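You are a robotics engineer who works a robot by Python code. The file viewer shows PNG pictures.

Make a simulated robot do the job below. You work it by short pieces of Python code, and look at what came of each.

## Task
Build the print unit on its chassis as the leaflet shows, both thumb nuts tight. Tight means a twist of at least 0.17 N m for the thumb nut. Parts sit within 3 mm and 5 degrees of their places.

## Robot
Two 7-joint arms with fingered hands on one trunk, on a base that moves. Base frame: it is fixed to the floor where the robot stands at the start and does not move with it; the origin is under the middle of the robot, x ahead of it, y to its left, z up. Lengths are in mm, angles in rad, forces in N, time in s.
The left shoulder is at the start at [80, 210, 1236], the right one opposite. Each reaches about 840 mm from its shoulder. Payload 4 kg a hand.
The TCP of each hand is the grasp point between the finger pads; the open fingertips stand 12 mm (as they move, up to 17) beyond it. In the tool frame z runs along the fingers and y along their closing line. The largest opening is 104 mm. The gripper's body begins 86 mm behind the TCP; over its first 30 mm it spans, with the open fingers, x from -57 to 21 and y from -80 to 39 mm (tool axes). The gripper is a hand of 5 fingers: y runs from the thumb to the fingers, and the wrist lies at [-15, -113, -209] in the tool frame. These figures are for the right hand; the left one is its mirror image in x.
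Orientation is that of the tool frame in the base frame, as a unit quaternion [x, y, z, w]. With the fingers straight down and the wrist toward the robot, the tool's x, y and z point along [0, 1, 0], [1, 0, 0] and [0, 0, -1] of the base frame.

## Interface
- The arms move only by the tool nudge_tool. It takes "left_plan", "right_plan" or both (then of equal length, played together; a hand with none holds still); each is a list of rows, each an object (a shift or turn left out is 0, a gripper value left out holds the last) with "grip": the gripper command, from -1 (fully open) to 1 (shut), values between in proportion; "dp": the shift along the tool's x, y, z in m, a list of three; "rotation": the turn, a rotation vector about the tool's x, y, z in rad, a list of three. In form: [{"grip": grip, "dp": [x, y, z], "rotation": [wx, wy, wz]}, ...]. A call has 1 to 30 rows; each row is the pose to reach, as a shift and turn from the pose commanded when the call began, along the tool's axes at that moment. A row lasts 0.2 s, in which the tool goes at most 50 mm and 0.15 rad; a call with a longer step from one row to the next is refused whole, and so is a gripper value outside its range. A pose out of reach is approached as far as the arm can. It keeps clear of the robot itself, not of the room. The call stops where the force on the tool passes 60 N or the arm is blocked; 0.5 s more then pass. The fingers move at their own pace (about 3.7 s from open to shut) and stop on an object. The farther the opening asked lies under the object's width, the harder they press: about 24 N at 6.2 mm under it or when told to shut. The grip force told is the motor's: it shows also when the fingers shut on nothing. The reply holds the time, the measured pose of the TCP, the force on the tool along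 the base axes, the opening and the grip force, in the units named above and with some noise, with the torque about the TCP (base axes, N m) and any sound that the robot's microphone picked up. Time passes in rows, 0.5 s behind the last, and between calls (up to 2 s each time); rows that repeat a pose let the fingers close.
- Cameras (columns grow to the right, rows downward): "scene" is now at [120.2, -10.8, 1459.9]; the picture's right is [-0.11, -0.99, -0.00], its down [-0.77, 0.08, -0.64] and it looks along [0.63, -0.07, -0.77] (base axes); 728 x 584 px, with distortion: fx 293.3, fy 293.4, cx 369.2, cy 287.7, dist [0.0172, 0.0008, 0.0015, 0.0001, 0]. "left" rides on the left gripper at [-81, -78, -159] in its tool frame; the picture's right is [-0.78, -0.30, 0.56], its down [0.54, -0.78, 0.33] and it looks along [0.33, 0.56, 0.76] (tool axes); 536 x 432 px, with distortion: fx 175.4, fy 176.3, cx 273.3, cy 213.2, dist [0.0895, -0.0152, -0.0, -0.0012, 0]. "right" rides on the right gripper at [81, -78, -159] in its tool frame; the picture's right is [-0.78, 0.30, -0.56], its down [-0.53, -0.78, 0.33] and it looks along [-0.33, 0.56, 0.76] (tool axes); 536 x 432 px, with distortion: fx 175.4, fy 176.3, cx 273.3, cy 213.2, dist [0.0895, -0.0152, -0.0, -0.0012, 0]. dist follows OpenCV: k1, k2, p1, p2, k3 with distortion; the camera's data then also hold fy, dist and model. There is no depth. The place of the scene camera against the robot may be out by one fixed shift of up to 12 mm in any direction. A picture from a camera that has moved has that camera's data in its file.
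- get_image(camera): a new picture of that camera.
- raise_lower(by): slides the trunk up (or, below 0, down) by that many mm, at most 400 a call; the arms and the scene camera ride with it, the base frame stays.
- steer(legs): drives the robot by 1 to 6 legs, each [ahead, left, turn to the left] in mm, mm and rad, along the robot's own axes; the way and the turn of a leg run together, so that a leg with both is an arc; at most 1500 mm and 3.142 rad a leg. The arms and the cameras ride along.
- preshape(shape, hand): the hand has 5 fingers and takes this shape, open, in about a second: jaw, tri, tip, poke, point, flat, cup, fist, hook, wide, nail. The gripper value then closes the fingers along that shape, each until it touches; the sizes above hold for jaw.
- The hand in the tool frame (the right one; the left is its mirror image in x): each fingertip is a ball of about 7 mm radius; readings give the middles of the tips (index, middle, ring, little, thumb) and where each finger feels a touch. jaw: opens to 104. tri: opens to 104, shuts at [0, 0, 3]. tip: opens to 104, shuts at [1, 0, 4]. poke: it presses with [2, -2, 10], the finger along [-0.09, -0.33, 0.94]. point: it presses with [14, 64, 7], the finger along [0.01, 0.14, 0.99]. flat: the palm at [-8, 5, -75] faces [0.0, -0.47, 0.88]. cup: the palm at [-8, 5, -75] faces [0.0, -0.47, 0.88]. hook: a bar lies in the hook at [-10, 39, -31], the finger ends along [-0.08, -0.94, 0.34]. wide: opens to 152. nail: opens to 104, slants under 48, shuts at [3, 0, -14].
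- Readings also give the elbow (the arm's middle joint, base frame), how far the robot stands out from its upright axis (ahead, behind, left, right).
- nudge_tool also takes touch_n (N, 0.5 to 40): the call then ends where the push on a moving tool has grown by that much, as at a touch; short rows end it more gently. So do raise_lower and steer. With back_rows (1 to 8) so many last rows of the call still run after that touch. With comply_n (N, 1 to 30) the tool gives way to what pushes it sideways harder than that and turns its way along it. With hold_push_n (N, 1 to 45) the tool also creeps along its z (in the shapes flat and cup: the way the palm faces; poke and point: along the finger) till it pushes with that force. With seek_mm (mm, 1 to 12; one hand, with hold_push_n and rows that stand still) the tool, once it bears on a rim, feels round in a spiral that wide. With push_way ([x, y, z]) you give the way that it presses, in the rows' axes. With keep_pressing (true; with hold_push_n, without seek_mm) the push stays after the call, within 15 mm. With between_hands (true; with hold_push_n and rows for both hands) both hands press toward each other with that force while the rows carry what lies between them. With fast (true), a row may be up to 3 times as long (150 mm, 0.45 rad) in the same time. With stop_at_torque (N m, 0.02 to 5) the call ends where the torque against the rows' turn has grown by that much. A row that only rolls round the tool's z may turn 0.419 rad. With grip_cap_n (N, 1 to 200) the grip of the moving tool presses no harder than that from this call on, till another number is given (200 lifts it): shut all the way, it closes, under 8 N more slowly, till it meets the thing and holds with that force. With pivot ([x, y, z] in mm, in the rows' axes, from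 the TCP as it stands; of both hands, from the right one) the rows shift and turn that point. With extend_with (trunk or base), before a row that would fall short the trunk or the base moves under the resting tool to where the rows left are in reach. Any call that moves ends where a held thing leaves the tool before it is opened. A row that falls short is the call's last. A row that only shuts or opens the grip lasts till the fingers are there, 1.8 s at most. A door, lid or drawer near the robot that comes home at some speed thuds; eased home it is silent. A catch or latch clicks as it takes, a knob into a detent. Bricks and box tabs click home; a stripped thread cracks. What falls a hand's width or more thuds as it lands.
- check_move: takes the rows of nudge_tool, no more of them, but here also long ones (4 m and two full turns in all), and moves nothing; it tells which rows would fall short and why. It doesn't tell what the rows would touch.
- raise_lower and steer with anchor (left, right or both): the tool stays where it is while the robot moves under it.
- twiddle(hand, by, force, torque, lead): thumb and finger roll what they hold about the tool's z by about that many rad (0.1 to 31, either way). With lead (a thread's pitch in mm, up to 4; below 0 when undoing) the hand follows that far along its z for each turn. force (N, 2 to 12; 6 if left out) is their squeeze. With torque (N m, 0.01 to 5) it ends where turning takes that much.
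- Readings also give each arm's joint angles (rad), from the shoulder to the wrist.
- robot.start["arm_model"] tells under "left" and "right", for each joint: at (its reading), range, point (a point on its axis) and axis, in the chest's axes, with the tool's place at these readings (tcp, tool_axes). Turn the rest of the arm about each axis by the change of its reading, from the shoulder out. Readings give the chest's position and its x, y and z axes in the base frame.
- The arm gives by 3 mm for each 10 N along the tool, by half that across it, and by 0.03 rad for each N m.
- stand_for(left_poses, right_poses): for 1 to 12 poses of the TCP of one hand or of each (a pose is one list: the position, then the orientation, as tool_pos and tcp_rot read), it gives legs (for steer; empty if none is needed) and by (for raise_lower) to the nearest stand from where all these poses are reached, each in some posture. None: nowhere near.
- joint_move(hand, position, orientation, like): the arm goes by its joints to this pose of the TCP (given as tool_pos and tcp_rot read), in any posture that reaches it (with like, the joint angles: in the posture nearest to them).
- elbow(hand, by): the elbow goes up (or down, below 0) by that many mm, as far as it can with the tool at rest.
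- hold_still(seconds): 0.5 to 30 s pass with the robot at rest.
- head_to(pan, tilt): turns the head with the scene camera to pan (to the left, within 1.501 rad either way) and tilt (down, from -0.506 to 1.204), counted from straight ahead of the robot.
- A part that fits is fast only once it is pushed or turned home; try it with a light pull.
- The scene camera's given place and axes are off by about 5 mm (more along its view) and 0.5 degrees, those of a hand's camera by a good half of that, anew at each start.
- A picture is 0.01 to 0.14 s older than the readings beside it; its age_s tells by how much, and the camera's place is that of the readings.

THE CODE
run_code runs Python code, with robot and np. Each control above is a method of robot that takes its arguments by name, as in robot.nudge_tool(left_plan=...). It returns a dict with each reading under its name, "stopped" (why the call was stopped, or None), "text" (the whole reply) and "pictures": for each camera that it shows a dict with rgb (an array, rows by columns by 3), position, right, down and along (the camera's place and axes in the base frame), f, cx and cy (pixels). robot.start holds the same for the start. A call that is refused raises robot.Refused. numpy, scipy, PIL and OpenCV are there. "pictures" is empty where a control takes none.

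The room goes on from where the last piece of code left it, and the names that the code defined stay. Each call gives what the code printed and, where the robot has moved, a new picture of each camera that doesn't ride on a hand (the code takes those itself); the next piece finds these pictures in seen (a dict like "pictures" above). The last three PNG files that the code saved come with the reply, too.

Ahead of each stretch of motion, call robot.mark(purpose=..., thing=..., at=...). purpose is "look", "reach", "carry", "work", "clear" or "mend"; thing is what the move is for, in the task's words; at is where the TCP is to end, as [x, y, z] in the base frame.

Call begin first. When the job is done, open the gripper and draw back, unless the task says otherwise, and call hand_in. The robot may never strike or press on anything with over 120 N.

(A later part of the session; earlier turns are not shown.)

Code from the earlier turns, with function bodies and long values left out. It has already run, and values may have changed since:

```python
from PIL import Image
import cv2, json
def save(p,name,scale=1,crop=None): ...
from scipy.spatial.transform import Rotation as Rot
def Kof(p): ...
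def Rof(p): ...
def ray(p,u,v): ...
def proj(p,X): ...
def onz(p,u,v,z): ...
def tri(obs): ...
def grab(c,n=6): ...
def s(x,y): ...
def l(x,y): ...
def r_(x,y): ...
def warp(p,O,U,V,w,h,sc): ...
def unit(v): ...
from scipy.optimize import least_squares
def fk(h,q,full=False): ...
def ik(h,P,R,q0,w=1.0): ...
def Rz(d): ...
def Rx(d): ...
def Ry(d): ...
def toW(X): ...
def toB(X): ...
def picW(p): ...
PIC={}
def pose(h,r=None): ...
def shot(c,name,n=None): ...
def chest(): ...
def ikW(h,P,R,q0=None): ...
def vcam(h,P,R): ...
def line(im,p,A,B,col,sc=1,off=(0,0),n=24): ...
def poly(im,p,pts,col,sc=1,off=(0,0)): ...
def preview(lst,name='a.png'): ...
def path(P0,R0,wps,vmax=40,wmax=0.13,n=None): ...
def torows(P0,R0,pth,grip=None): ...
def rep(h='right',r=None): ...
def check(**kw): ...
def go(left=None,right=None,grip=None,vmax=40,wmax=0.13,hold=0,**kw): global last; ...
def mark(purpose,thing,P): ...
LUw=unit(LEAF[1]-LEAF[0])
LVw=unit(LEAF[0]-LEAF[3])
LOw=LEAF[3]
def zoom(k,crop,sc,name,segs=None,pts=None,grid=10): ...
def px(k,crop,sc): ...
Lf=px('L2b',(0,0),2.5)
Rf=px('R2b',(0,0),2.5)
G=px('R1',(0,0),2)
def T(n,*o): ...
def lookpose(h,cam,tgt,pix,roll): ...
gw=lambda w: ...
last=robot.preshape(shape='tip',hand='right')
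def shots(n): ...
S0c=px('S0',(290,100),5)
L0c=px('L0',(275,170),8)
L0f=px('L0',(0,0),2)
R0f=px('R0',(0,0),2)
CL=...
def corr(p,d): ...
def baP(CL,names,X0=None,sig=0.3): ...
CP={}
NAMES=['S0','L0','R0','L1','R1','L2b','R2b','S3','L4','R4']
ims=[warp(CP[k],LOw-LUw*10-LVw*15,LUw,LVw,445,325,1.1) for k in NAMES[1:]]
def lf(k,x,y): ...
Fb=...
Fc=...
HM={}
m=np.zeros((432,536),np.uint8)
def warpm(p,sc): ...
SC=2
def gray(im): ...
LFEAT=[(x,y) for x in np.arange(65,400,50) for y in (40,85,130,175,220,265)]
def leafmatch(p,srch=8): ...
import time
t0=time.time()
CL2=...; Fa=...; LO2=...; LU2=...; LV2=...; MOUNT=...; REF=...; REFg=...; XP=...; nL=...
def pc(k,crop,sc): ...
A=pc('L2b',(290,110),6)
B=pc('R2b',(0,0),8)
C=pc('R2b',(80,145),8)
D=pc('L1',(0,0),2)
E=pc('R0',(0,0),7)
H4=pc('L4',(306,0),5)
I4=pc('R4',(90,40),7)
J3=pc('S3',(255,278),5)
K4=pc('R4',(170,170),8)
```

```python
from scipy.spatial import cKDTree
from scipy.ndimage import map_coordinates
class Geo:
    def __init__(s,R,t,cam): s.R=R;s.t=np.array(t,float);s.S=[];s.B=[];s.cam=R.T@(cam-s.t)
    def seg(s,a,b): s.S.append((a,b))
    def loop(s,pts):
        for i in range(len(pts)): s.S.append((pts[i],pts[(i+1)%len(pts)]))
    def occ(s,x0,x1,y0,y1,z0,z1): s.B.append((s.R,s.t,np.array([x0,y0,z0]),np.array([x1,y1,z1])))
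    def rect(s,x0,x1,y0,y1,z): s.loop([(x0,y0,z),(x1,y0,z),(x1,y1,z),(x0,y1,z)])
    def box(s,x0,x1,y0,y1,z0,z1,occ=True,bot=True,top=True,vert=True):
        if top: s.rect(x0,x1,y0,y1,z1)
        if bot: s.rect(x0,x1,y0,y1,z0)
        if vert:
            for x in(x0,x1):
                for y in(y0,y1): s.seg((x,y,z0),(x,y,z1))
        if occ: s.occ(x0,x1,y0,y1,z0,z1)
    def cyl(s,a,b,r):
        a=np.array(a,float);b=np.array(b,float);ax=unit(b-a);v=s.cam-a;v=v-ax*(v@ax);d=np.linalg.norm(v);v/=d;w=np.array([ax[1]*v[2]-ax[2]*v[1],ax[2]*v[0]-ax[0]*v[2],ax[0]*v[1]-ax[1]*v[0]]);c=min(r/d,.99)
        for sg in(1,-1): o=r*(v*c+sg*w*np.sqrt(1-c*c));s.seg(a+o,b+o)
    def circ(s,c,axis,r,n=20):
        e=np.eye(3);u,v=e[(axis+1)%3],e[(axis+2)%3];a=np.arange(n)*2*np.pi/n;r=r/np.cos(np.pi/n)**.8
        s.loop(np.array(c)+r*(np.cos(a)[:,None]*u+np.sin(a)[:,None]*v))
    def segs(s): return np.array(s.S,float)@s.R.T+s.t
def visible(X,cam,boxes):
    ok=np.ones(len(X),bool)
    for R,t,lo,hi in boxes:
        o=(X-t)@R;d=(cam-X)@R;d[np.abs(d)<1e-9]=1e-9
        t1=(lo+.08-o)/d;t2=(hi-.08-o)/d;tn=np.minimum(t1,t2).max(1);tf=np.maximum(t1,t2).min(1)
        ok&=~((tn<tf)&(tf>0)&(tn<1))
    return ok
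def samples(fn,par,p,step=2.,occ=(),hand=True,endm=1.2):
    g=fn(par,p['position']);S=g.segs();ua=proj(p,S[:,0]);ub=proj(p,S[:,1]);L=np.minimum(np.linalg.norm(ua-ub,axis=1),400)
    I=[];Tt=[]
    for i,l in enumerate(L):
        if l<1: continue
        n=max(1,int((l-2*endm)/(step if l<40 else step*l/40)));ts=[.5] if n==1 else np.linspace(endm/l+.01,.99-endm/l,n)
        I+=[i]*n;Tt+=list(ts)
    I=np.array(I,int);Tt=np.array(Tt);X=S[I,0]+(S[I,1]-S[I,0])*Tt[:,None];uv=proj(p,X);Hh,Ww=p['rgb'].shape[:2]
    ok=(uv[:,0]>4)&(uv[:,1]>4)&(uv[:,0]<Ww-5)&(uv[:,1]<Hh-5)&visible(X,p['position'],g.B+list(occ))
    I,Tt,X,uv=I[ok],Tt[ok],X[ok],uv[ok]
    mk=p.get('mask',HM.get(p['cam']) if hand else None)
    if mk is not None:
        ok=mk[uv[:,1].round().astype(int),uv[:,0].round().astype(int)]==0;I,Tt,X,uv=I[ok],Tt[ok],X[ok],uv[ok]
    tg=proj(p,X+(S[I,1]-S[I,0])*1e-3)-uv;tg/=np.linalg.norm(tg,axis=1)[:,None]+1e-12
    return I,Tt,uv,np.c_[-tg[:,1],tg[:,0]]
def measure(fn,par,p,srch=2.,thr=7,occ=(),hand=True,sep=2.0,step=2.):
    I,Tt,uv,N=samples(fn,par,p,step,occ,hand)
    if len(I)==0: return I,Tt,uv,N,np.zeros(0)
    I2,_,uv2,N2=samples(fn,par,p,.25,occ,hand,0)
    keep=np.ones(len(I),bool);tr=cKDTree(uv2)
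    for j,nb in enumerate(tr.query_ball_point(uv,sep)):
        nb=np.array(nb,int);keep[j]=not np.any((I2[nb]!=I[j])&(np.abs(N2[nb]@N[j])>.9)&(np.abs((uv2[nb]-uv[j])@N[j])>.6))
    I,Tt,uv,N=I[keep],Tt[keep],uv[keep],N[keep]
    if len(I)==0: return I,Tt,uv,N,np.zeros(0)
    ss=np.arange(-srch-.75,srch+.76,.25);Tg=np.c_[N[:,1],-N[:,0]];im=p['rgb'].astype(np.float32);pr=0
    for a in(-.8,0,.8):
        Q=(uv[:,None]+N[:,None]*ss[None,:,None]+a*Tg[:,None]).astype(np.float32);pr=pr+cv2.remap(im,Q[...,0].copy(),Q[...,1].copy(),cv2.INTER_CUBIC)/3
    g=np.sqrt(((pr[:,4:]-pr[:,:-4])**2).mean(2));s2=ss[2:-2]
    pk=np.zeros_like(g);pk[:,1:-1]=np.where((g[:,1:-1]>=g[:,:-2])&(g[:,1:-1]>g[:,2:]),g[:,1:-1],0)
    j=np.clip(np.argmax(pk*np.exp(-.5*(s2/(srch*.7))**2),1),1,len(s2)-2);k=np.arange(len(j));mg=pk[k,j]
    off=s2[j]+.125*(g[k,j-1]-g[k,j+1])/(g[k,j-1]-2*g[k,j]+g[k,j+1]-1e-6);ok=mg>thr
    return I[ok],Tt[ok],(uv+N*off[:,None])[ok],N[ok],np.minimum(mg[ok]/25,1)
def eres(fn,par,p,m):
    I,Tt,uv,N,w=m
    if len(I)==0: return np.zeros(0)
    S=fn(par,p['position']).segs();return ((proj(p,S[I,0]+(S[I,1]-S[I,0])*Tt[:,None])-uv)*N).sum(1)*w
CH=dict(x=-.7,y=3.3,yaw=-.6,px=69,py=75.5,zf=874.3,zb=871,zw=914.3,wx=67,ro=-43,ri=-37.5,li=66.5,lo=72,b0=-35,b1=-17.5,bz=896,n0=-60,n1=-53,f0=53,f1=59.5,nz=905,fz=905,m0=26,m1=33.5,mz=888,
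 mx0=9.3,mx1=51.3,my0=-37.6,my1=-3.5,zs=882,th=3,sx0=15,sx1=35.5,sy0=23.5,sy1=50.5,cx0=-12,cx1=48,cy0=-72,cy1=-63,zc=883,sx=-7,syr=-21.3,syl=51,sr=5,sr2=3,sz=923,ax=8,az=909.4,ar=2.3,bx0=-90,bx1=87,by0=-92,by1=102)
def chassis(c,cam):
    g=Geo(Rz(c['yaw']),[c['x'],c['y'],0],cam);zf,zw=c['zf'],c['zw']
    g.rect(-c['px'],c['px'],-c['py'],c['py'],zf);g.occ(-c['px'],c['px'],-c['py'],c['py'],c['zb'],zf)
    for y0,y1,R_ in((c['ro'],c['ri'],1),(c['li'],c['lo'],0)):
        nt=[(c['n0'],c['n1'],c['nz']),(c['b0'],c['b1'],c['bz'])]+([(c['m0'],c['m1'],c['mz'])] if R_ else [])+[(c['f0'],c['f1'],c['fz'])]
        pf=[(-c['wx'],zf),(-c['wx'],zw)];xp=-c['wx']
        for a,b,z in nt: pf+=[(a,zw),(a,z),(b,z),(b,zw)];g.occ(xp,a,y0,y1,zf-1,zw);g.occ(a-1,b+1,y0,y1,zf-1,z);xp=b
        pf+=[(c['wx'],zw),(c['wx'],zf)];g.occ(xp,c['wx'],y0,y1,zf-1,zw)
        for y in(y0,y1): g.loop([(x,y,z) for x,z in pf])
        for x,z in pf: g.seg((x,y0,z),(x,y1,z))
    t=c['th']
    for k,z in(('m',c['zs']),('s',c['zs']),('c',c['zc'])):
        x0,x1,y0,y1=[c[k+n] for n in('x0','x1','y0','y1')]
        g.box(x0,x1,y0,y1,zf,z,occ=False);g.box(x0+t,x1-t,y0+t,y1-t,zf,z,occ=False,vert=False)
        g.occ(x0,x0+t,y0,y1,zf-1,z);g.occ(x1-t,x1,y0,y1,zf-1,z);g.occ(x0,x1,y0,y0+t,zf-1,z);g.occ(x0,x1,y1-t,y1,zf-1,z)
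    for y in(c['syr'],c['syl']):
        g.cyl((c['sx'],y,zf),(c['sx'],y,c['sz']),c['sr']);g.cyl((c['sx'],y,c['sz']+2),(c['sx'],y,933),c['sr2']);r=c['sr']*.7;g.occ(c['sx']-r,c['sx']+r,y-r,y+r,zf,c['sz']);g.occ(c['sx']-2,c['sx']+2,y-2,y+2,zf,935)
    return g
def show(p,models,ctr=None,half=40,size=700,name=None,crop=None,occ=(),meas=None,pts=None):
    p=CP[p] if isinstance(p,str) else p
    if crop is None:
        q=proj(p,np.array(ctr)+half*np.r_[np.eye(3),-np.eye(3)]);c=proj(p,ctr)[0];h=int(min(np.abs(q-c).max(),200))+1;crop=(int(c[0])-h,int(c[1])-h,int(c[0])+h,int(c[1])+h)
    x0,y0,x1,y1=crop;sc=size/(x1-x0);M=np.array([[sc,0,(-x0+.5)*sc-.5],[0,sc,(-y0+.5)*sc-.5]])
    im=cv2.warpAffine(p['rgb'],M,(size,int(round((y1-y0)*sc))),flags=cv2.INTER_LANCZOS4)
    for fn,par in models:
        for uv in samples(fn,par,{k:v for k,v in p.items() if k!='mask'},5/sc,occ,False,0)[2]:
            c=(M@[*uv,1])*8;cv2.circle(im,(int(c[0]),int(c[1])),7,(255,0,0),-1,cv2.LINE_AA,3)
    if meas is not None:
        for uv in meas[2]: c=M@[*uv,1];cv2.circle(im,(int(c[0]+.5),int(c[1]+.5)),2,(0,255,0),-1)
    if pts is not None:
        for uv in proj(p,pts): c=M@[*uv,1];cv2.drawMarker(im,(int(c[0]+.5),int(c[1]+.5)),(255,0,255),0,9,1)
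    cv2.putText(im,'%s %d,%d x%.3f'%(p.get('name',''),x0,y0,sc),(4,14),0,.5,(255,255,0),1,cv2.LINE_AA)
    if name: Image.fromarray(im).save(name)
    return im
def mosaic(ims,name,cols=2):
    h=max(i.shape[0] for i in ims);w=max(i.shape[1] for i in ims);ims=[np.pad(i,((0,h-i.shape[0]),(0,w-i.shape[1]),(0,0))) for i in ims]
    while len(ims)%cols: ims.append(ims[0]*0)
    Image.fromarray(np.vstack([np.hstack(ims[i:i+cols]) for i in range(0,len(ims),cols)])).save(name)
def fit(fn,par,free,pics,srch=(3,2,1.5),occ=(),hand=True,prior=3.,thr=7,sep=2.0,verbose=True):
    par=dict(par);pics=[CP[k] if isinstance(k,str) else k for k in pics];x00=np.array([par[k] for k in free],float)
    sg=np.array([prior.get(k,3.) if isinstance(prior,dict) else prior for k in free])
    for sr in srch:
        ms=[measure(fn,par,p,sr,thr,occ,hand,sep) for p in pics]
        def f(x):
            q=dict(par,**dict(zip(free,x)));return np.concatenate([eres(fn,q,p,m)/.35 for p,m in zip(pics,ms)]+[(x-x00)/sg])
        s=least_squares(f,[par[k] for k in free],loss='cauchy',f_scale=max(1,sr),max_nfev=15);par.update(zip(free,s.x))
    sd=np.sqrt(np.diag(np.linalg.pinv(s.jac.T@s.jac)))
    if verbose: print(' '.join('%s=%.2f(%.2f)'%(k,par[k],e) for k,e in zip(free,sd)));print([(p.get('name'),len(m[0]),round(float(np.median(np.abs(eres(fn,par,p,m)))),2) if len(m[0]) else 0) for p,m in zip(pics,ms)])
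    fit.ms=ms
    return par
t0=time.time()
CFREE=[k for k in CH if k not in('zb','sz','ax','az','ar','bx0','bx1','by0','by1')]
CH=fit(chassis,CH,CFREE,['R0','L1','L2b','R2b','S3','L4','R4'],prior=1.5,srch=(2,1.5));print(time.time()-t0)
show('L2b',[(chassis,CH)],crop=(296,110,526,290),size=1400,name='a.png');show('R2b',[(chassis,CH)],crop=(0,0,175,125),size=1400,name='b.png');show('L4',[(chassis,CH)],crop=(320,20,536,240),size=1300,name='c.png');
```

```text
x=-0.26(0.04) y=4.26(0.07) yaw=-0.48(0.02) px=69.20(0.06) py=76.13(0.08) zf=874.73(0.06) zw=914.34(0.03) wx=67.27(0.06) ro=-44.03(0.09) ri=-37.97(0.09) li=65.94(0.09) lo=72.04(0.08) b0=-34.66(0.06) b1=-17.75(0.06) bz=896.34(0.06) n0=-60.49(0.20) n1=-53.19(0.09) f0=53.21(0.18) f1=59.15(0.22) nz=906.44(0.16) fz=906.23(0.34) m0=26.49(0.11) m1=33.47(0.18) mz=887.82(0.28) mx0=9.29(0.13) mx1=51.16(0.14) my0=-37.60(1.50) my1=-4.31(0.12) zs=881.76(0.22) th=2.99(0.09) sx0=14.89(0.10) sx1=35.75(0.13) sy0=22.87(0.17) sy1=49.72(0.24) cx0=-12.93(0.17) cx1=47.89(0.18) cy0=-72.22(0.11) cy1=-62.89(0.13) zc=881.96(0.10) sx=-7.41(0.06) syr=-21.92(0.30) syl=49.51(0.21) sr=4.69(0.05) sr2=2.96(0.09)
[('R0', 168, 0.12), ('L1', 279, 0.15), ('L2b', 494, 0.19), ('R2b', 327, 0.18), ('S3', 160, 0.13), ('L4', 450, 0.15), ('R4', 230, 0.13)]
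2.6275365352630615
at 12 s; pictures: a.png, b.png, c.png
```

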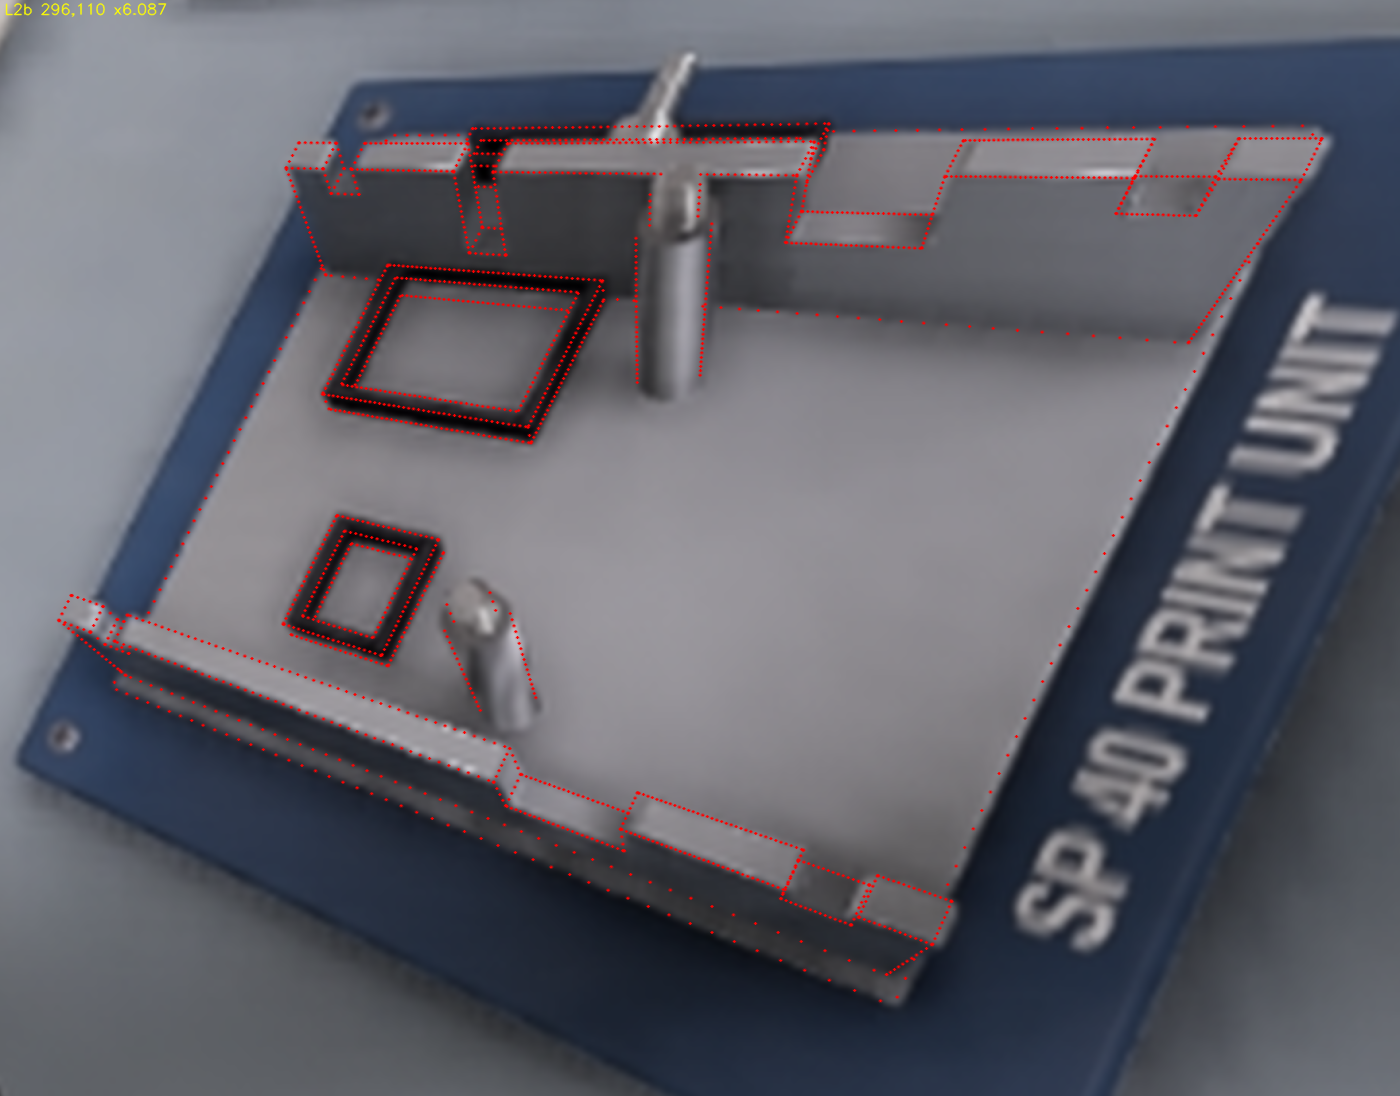

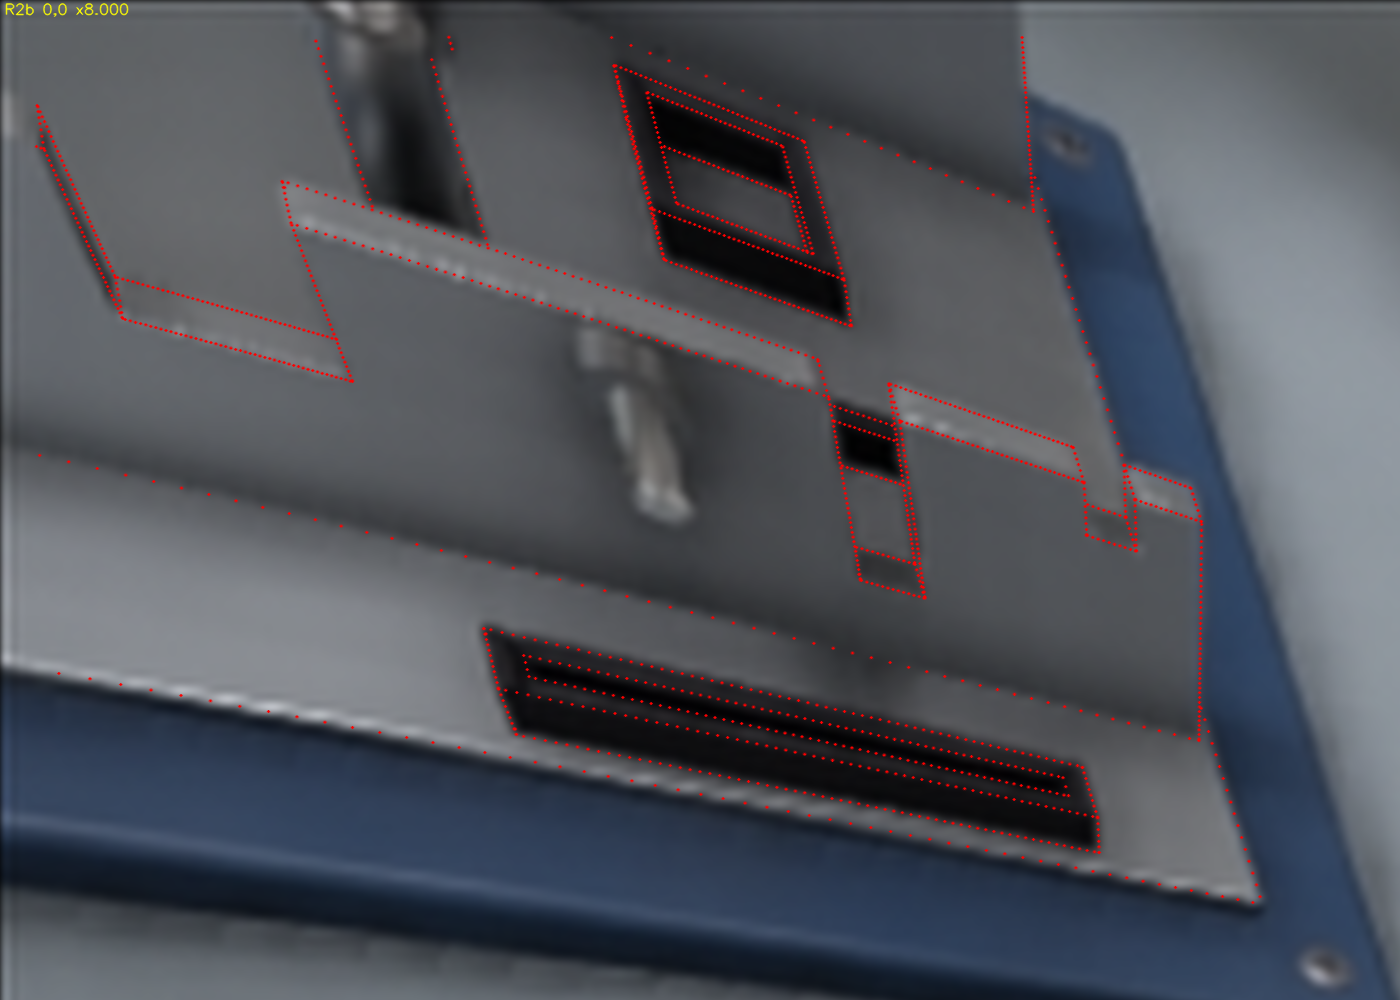

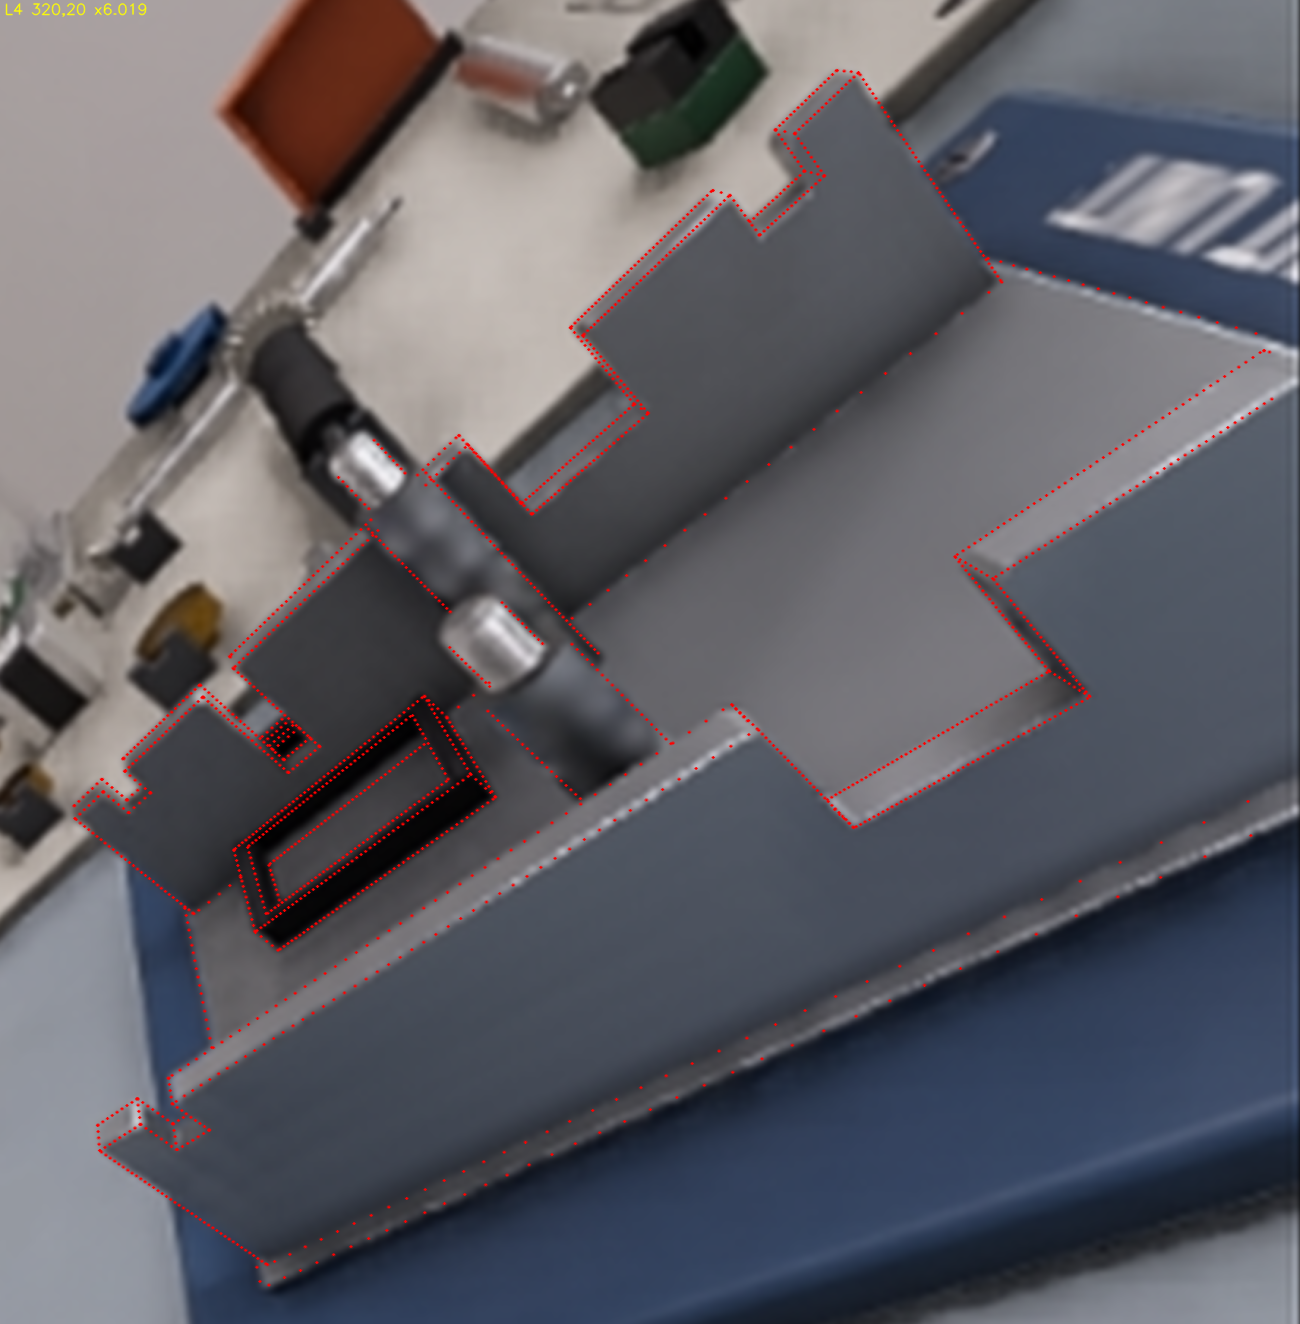

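```python
CH['my0']=-40.5
TR=dict(tx=25.8,ty=-292,tyaw=-.48,hx=140,hy=160,tz=867,tb=863)
def tray(c,cam):
    g=Geo(Rz(c['tyaw']),[c['tx'],c['ty'],0],cam);g.rect(-c['hx'],c['hx'],-c['hy'],c['hy'],c['tz']);return g
TR=fit(tray,TR,['tx','ty','tyaw','hx','hy','tz'],NAMES,occ=chassis(CH,np.zeros(3)).B)
def baE(names,sig=0.2):
    global CH,TR,MOUNT,XP
    pn=list(CL2);cams=['left','right','scene'];ob={k:([],[]) for k in names}
    for i,n in enumerate(pn):
        for p,u,v in CL2[n]:
            if p['name'] in ob: ob[p['name']][0].append(i);ob[p['name']][1].append([u,v])
    occ=chassis(CH,np.zeros(3)).B;TF=['tx','ty','tyaw','hx','hy','tz']
    m1={k:measure(chassis,CH,CP[k],1.25,occ=CP[k].get('occ',())) for k in names};m2={k:measure(tray,TR,CP[k],1.25,occ=occ) for k in names}
    n0=18+6*len(names);n1=n0+3*len(pn);n2=n1+len(CFREE);c0=np.array([CH[k] for k in CFREE])
    def dof(k):
        R=Rof(PIC[k]);return np.r_[R@(CP[k]['position']-PIC[k]['position']),Rot.from_matrix(R@Rof(CP[k]).T).as_rotvec()*1000]-MOUNT[PIC[k]['cam']]
    x=np.r_[np.concatenate([MOUNT[c] for c in cams]),np.concatenate([dof(k) for k in names]),np.concatenate([XP[n] for n in pn]),c0,[TR[k] for k in TF]]
    def fi(x,j,part=7):
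        k=names[j];ci=cams.index(PIC[k]['cam']);q=corr(PIC[k],x[6*ci:6*ci+6]+x[18+6*j:24+6*j]);X=x[n0:n1].reshape(-1,3)
        a=((proj(q,X[ob[k][0]])-ob[k][1])/sig).ravel() if ob[k][0] else np.zeros(0)
        if part==1: return a
        return np.r_[a,eres(chassis,dict(CH,**dict(zip(CFREE,x[n1:n2]))),q,m1[k])/.45,eres(tray,dict(TR,**dict(zip(TF,x[n2:]))),q,m2[k])/.45]
    pw=np.zeros(len(x));pw[:18]=1/np.array([2,2,3,5,5,5,2,2,3,5,5,5,8,8,8,9,9,9.]);pw[18:n0]=np.tile(1/np.array([.9,.9,.9,1.5,1.5,1.5]),len(names));pw[n1:n2]=1;pw[n0:n1]=.05;xp=x.copy();xp[:n0]=0
    for it in range(4):
        Hh=np.diag(pw**2);b=pw**2*(x-xp)
        for j,k in enumerate(names):
            r0=fi(x,j);J=np.zeros((len(r0),len(x)));ci=cams.index(PIC[k]['cam'])
            for c in list(range(18+6*j,24+6*j))+list(range(n1,len(x))):
                y=x.copy();y[c]+=1e-3;J[:,c]=(fi(y,j)-r0)/1e-3
            for a in range(3):
                y=x.copy();y[n0+a:n1:3]+=1e-3;d=fi(y,j,1);d=(d-r0[:len(d)])/1e-3
                for ii,i in enumerate(ob[k][0]): J[2*ii:2*ii+2,n0+3*i+a]=d[2*ii:2*ii+2]
            J[:,6*ci:6*ci+6]=J[:,18+6*j:24+6*j];w=1/(1+(r0/1.5)**2);Hh+=J.T@(J*w[:,None]);b+=J.T@(w*r0)
        x=x-np.linalg.solve(Hh,b)
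    MOUNT=dict(zip(cams,x[:18].reshape(3,6)));XP.update(zip(pn,x[n0:n1].reshape(-1,3)));CH=dict(CH,**dict(zip(CFREE,x[n1:n2])));TR=dict(TR,**dict(zip(TF,x[n2:])))
    print(x[:18].reshape(3,6),np.sqrt(np.diag(np.linalg.inv(Hh))[:18]).round(1))
    for j,k in enumerate(names): CP[k]=dict(CP[k],**corr(PIC[k],MOUNT[PIC[k]['cam']]+x[18+6*j:24+6*j]));print(k,x[18+6*j:24+6*j].round(1),np.median(np.abs(fi(x,j))).round(2))
    print({k:round(float(v),2) for k,v in CH.items()},{k:round(float(v),2) for k,v in TR.items()})
baE(NAMES)
def rotp(c): return Rz(c['yaw'])@Ry(c.get('pitch',0))@Rx(c.get('roll',0))
def G0(c,cam): return Geo(rotp(c),[c['x'],c['y'],c['z']],cam)
def motor(c,cam):
    g=G0(c,cam);l,w,h,b=c['l']/2,c['w']/2,c['h'],c['b']/2
    g.box(-l,l,-w,w,0,h)
    for x in(-b,b): g.loop([(x,-w,0),(x,-w,h),(x,w,h),(x,w,0)])
    for y in(-1,1): g.seg((-b,y*c['lw']/2,h),(b,y*c['lw']/2,h))
    g.cyl((c['p0'],0,h/2),(c['p1'],0,h/2),c['pr'])
    return g
MO=dict(x=100.5,y=-235,z=867,yaw=0,l=29,w=35,h=35,b=15,lw=24,p0=28,p1=35,pr=5)
print(T('label',K4(623,655),C(1135,515)),T('lab corner',K4(612,573),C(1073,460)),T('lab corner',K4(563,700),C(1120,589)))
mosaic([show(k,[(motor,MO)],[105,-235,885],36,650) for k in ['R2b','R4','L2b','L1']],'a.png')
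```

```text
tx=25.55(0.06) ty=-291.88(0.06) tyaw=-0.49(0.03) hx=139.54(0.06) hy=159.56(0.06) tz=865.93(0.08)
[('S0', 72, 0.15), ('L0', 46, 0.11), ('R0', 76, 0.12), ('L1', 24, 0.08), ('R1', 66, 0.14), ('L2b', 28, 0.06), ('R2b', 36, 0.13), ('S3', 71, 0.14), ('L4', 66, 0.23), ('R4', 30, 0.06)]
[[ 0.623  0.282 -3.828 -1.468  3.496 -3.987]
 [ 0.939  2.59  -0.616 -1.186 -1.223 -2.781]
 [ 0.392 -2.499  1.409  2.918  1.699  3.743]] [0.7 0.6 0.8 1.4 1.1 1.3 0.7 0.6 0.8 1.3 1.1 1.4 1.3 1.1 1.4 1.4 1.7 1.7]
S0 [ 0.6 -0.1 -0.1  0.2  0.   0.2] 0.19
L0 [ 0.7 -0.4 -0.7  1.  -0.1  1. ] 0.21
R0 [ 0.2 -0.1 -0.1 -0.7  0.4 -0.4] 0.19
L1 [ 1.   0.4  0.6 -1.3 -0.3 -0.4] 0.2
R1 [ 0.5  1.3 -0.6  0.7 -1.   0.3] 0.18
L2b [-1.  -0.2  0.2  0.1  0.1 -0.8] 0.28
R2b [-1.1 -0.7  0.4  0.1  1.3 -1. ] 0.31
S3 [-0.6  0.1  0.1 -0.1  0.  -0.1] 0.22
L4 [-0.5  0.3 -0.4  0.   0.5 -0.1] 0.29
R4 [ 0.7  0.   0.2 -0.2 -0.8  0.8] 0.27
{'x': -0.36, 'y': 4.26, 'yaw': -0.54, 'px': 69.31, 'py': 76.05, 'zf': 874.69, 'zb': 871.0, 'zw': 914.41, 'wx': 67.32, 'ro': -44.14, 'ri': -37.9, 'li': 65.78, 'lo': 71.91, 'b0': -34.74, 'b1': -17.77, 'bz': 896.39, 'n0': -60.26, 'n1': -53.0, 'f0': 53.31, 'f1': 59.08, 'nz': 906.66, 'fz': 906.46, 'm0': 26.6, 'm1': 33.65, 'mz': 887.75, 'mx0': 9.13, 'mx1': 51.31, 'my0': -41.14, 'my1': -4.33, 'zs': 881.43, 'th': 3.04, 'sx0': 15.12, 'sx1': 36.03, 'sy0': 22.74, 'sy1': 49.47, 'cx0': -12.83, 'cx1': 47.9, 'cy0': -72.2, 'cy1': -62.97, 'zc': 881.82, 'sx': -7.3, 'syr': -21.67, 'syl': 49.48, 'sr': 4.71, 'sr2': 3.01, 'sz': 923.0, 'ax': 8.0, 'az': 909.4, 'ar': 2.3, 'bx0': -90.0, 'bx1': 87.0, 'by0': -92.0, 'by1': 102.0} {'tx': 25.07, 'ty': -291.79, 'tyaw': -0.52, 'hx': 139.5, 'hy': 159.52, 'tz': 865.92, 'tb': 863.0}
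label [ 101.1 -234.5  902.2] [[0.0, -0.0], [-0.0, 0.0]]
lab corner [  94.3 -223.1  900.9] [[0.0, -0.0], [-0.0, 0.0]]
lab corner [  91.8 -248.1  910.3] [[-0.4, 0.1], [0.2, -0.3]]
[ 101.061 -234.5    902.164] [  94.304 -223.127  900.909] [  91.837 -248.098  910.302]
at 12 s; pictures: a.png
```

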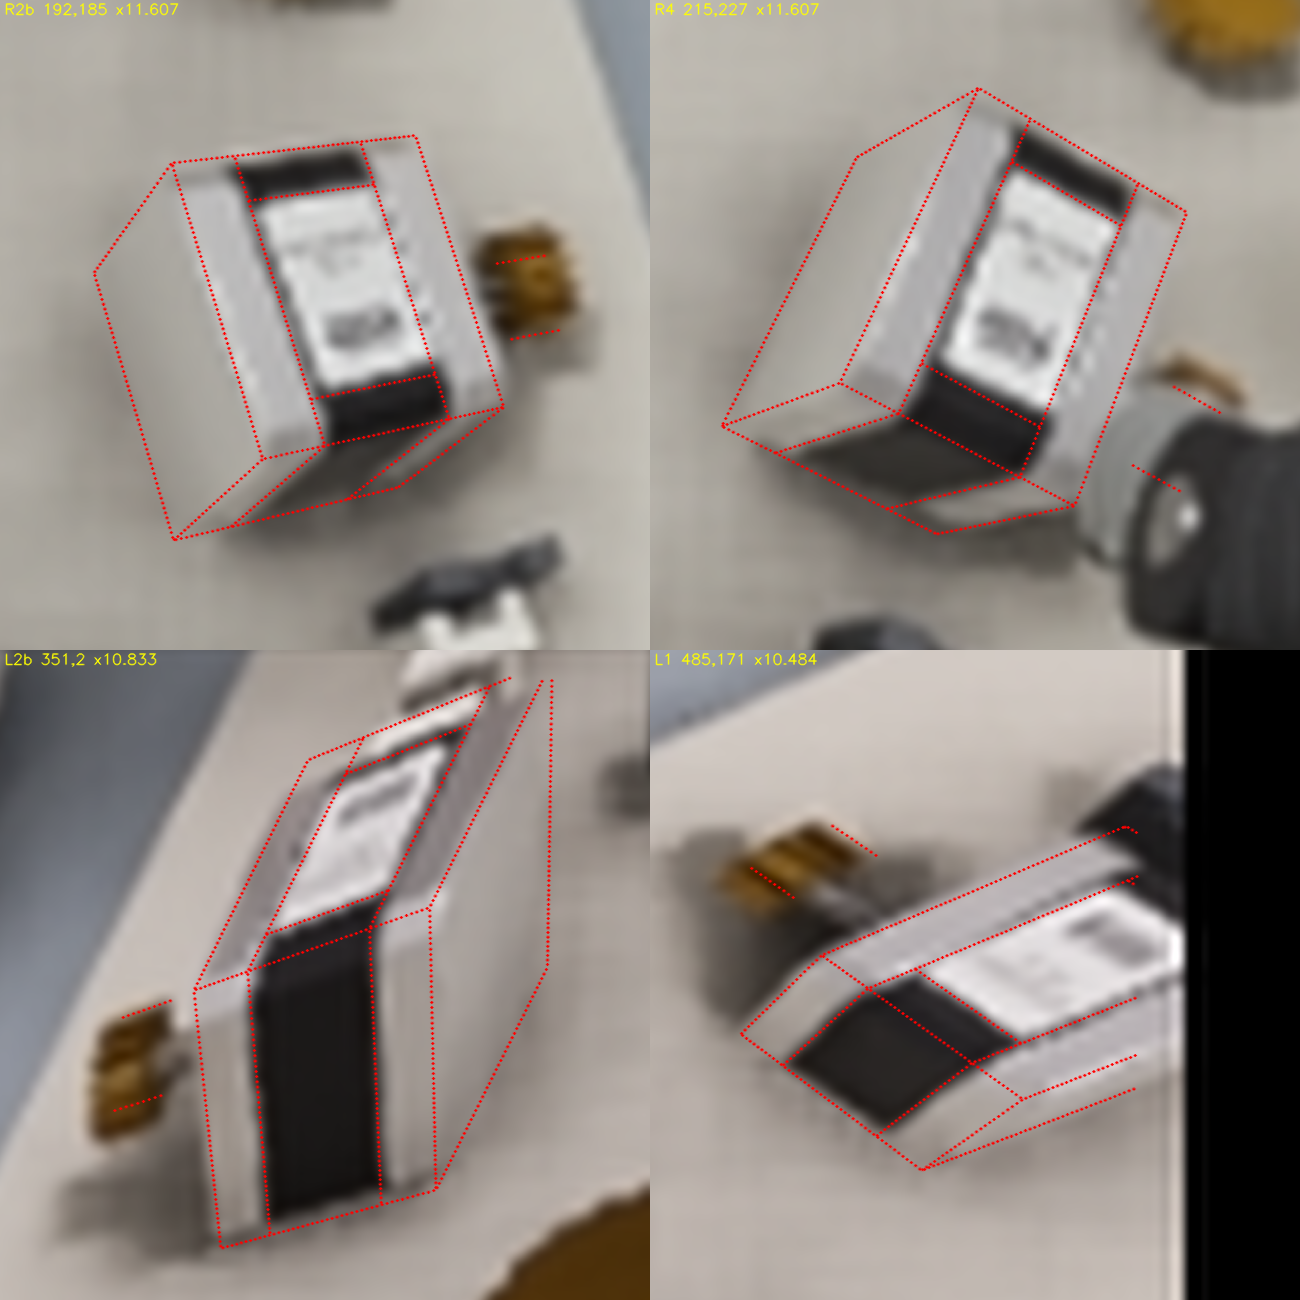

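```python
def motor(c,cam):
    g=G0(c,cam);l,w,h,b,k=c['l']/2,c['w']/2,c['h'],c['b']/2,c['k']
    sec=[(-w+k,0),(-w,k),(-w,h-k),(-w+k,h),(w-k,h),(w,h-k),(w,k),(w-k,0)]
    for x in(-l,-b,b,l): g.loop([(x,y,z) for y,z in sec])
    for y,z in sec:
        for x0,x1 in((-l,-b),(-b,b),(b,l)): g.seg((x0,y,z),(x1,y,z))
    g.occ(-l,l,-w,w,k,h-k);g.occ(-l,l,-w+k,w-k,0,h);g.occ(-l,l,-w+k/2,w-k/2,k/2,h-k/2)
    for y in(-1,1): g.seg((-b+1,y*c['lw']/2,h),(b-1,y*c['lw']/2,h))
    g.cyl((c['p0'],0,h/2),(c['p1'],0,h/2),c['pr'])
    return g
MO=fit(motor,dict(MO,k=2.5,z=866,pr=6.5,y=-234.5,lw=23),['x','y','yaw','l','w','h','b','k','lw','pr'],['R2b','R4','L2b','L1','L4','S3','R1'],prior=dict(l=.5,w=.5,h=.5,k=.5),srch=(1.5,1.25))
mosaic([show(k,[(motor,MO)],[105,-235,885],36,450) for k in ['R2b','R4','L2b','L1','L4','S3']],'a.png',3)
CP['S4']=dict(CP['S3'],rgb=PIC['S4']['rgb'],name='S4')
P_,R_=pose('right');tips=np.array(last['right_fingertips'])@R_.T+P_
mosaic([show(k,[],P_+[0,0,15],50,700,pts=tips[[0,4]]) for k in ['R4','L4','S4']],'b.png')
```

```text
x=100.97(0.07) y=-234.49(0.08) yaw=2.87(0.21) l=30.08(0.15) w=34.77(0.25) h=35.55(0.15) b=15.44(0.15) k=3.04(0.17) lw=22.54(0.27) pr=6.63(0.21)
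[('R2b', 66, 0.18), ('R4', 54, 0.18), ('L2b', 94, 0.14), ('L1', 65, 0.18), ('L4', 40, 0.1), ('S3', 28, 0.18), ('R1', 43, 0.16)]
at 12 s; pictures: a.png, b.png
```

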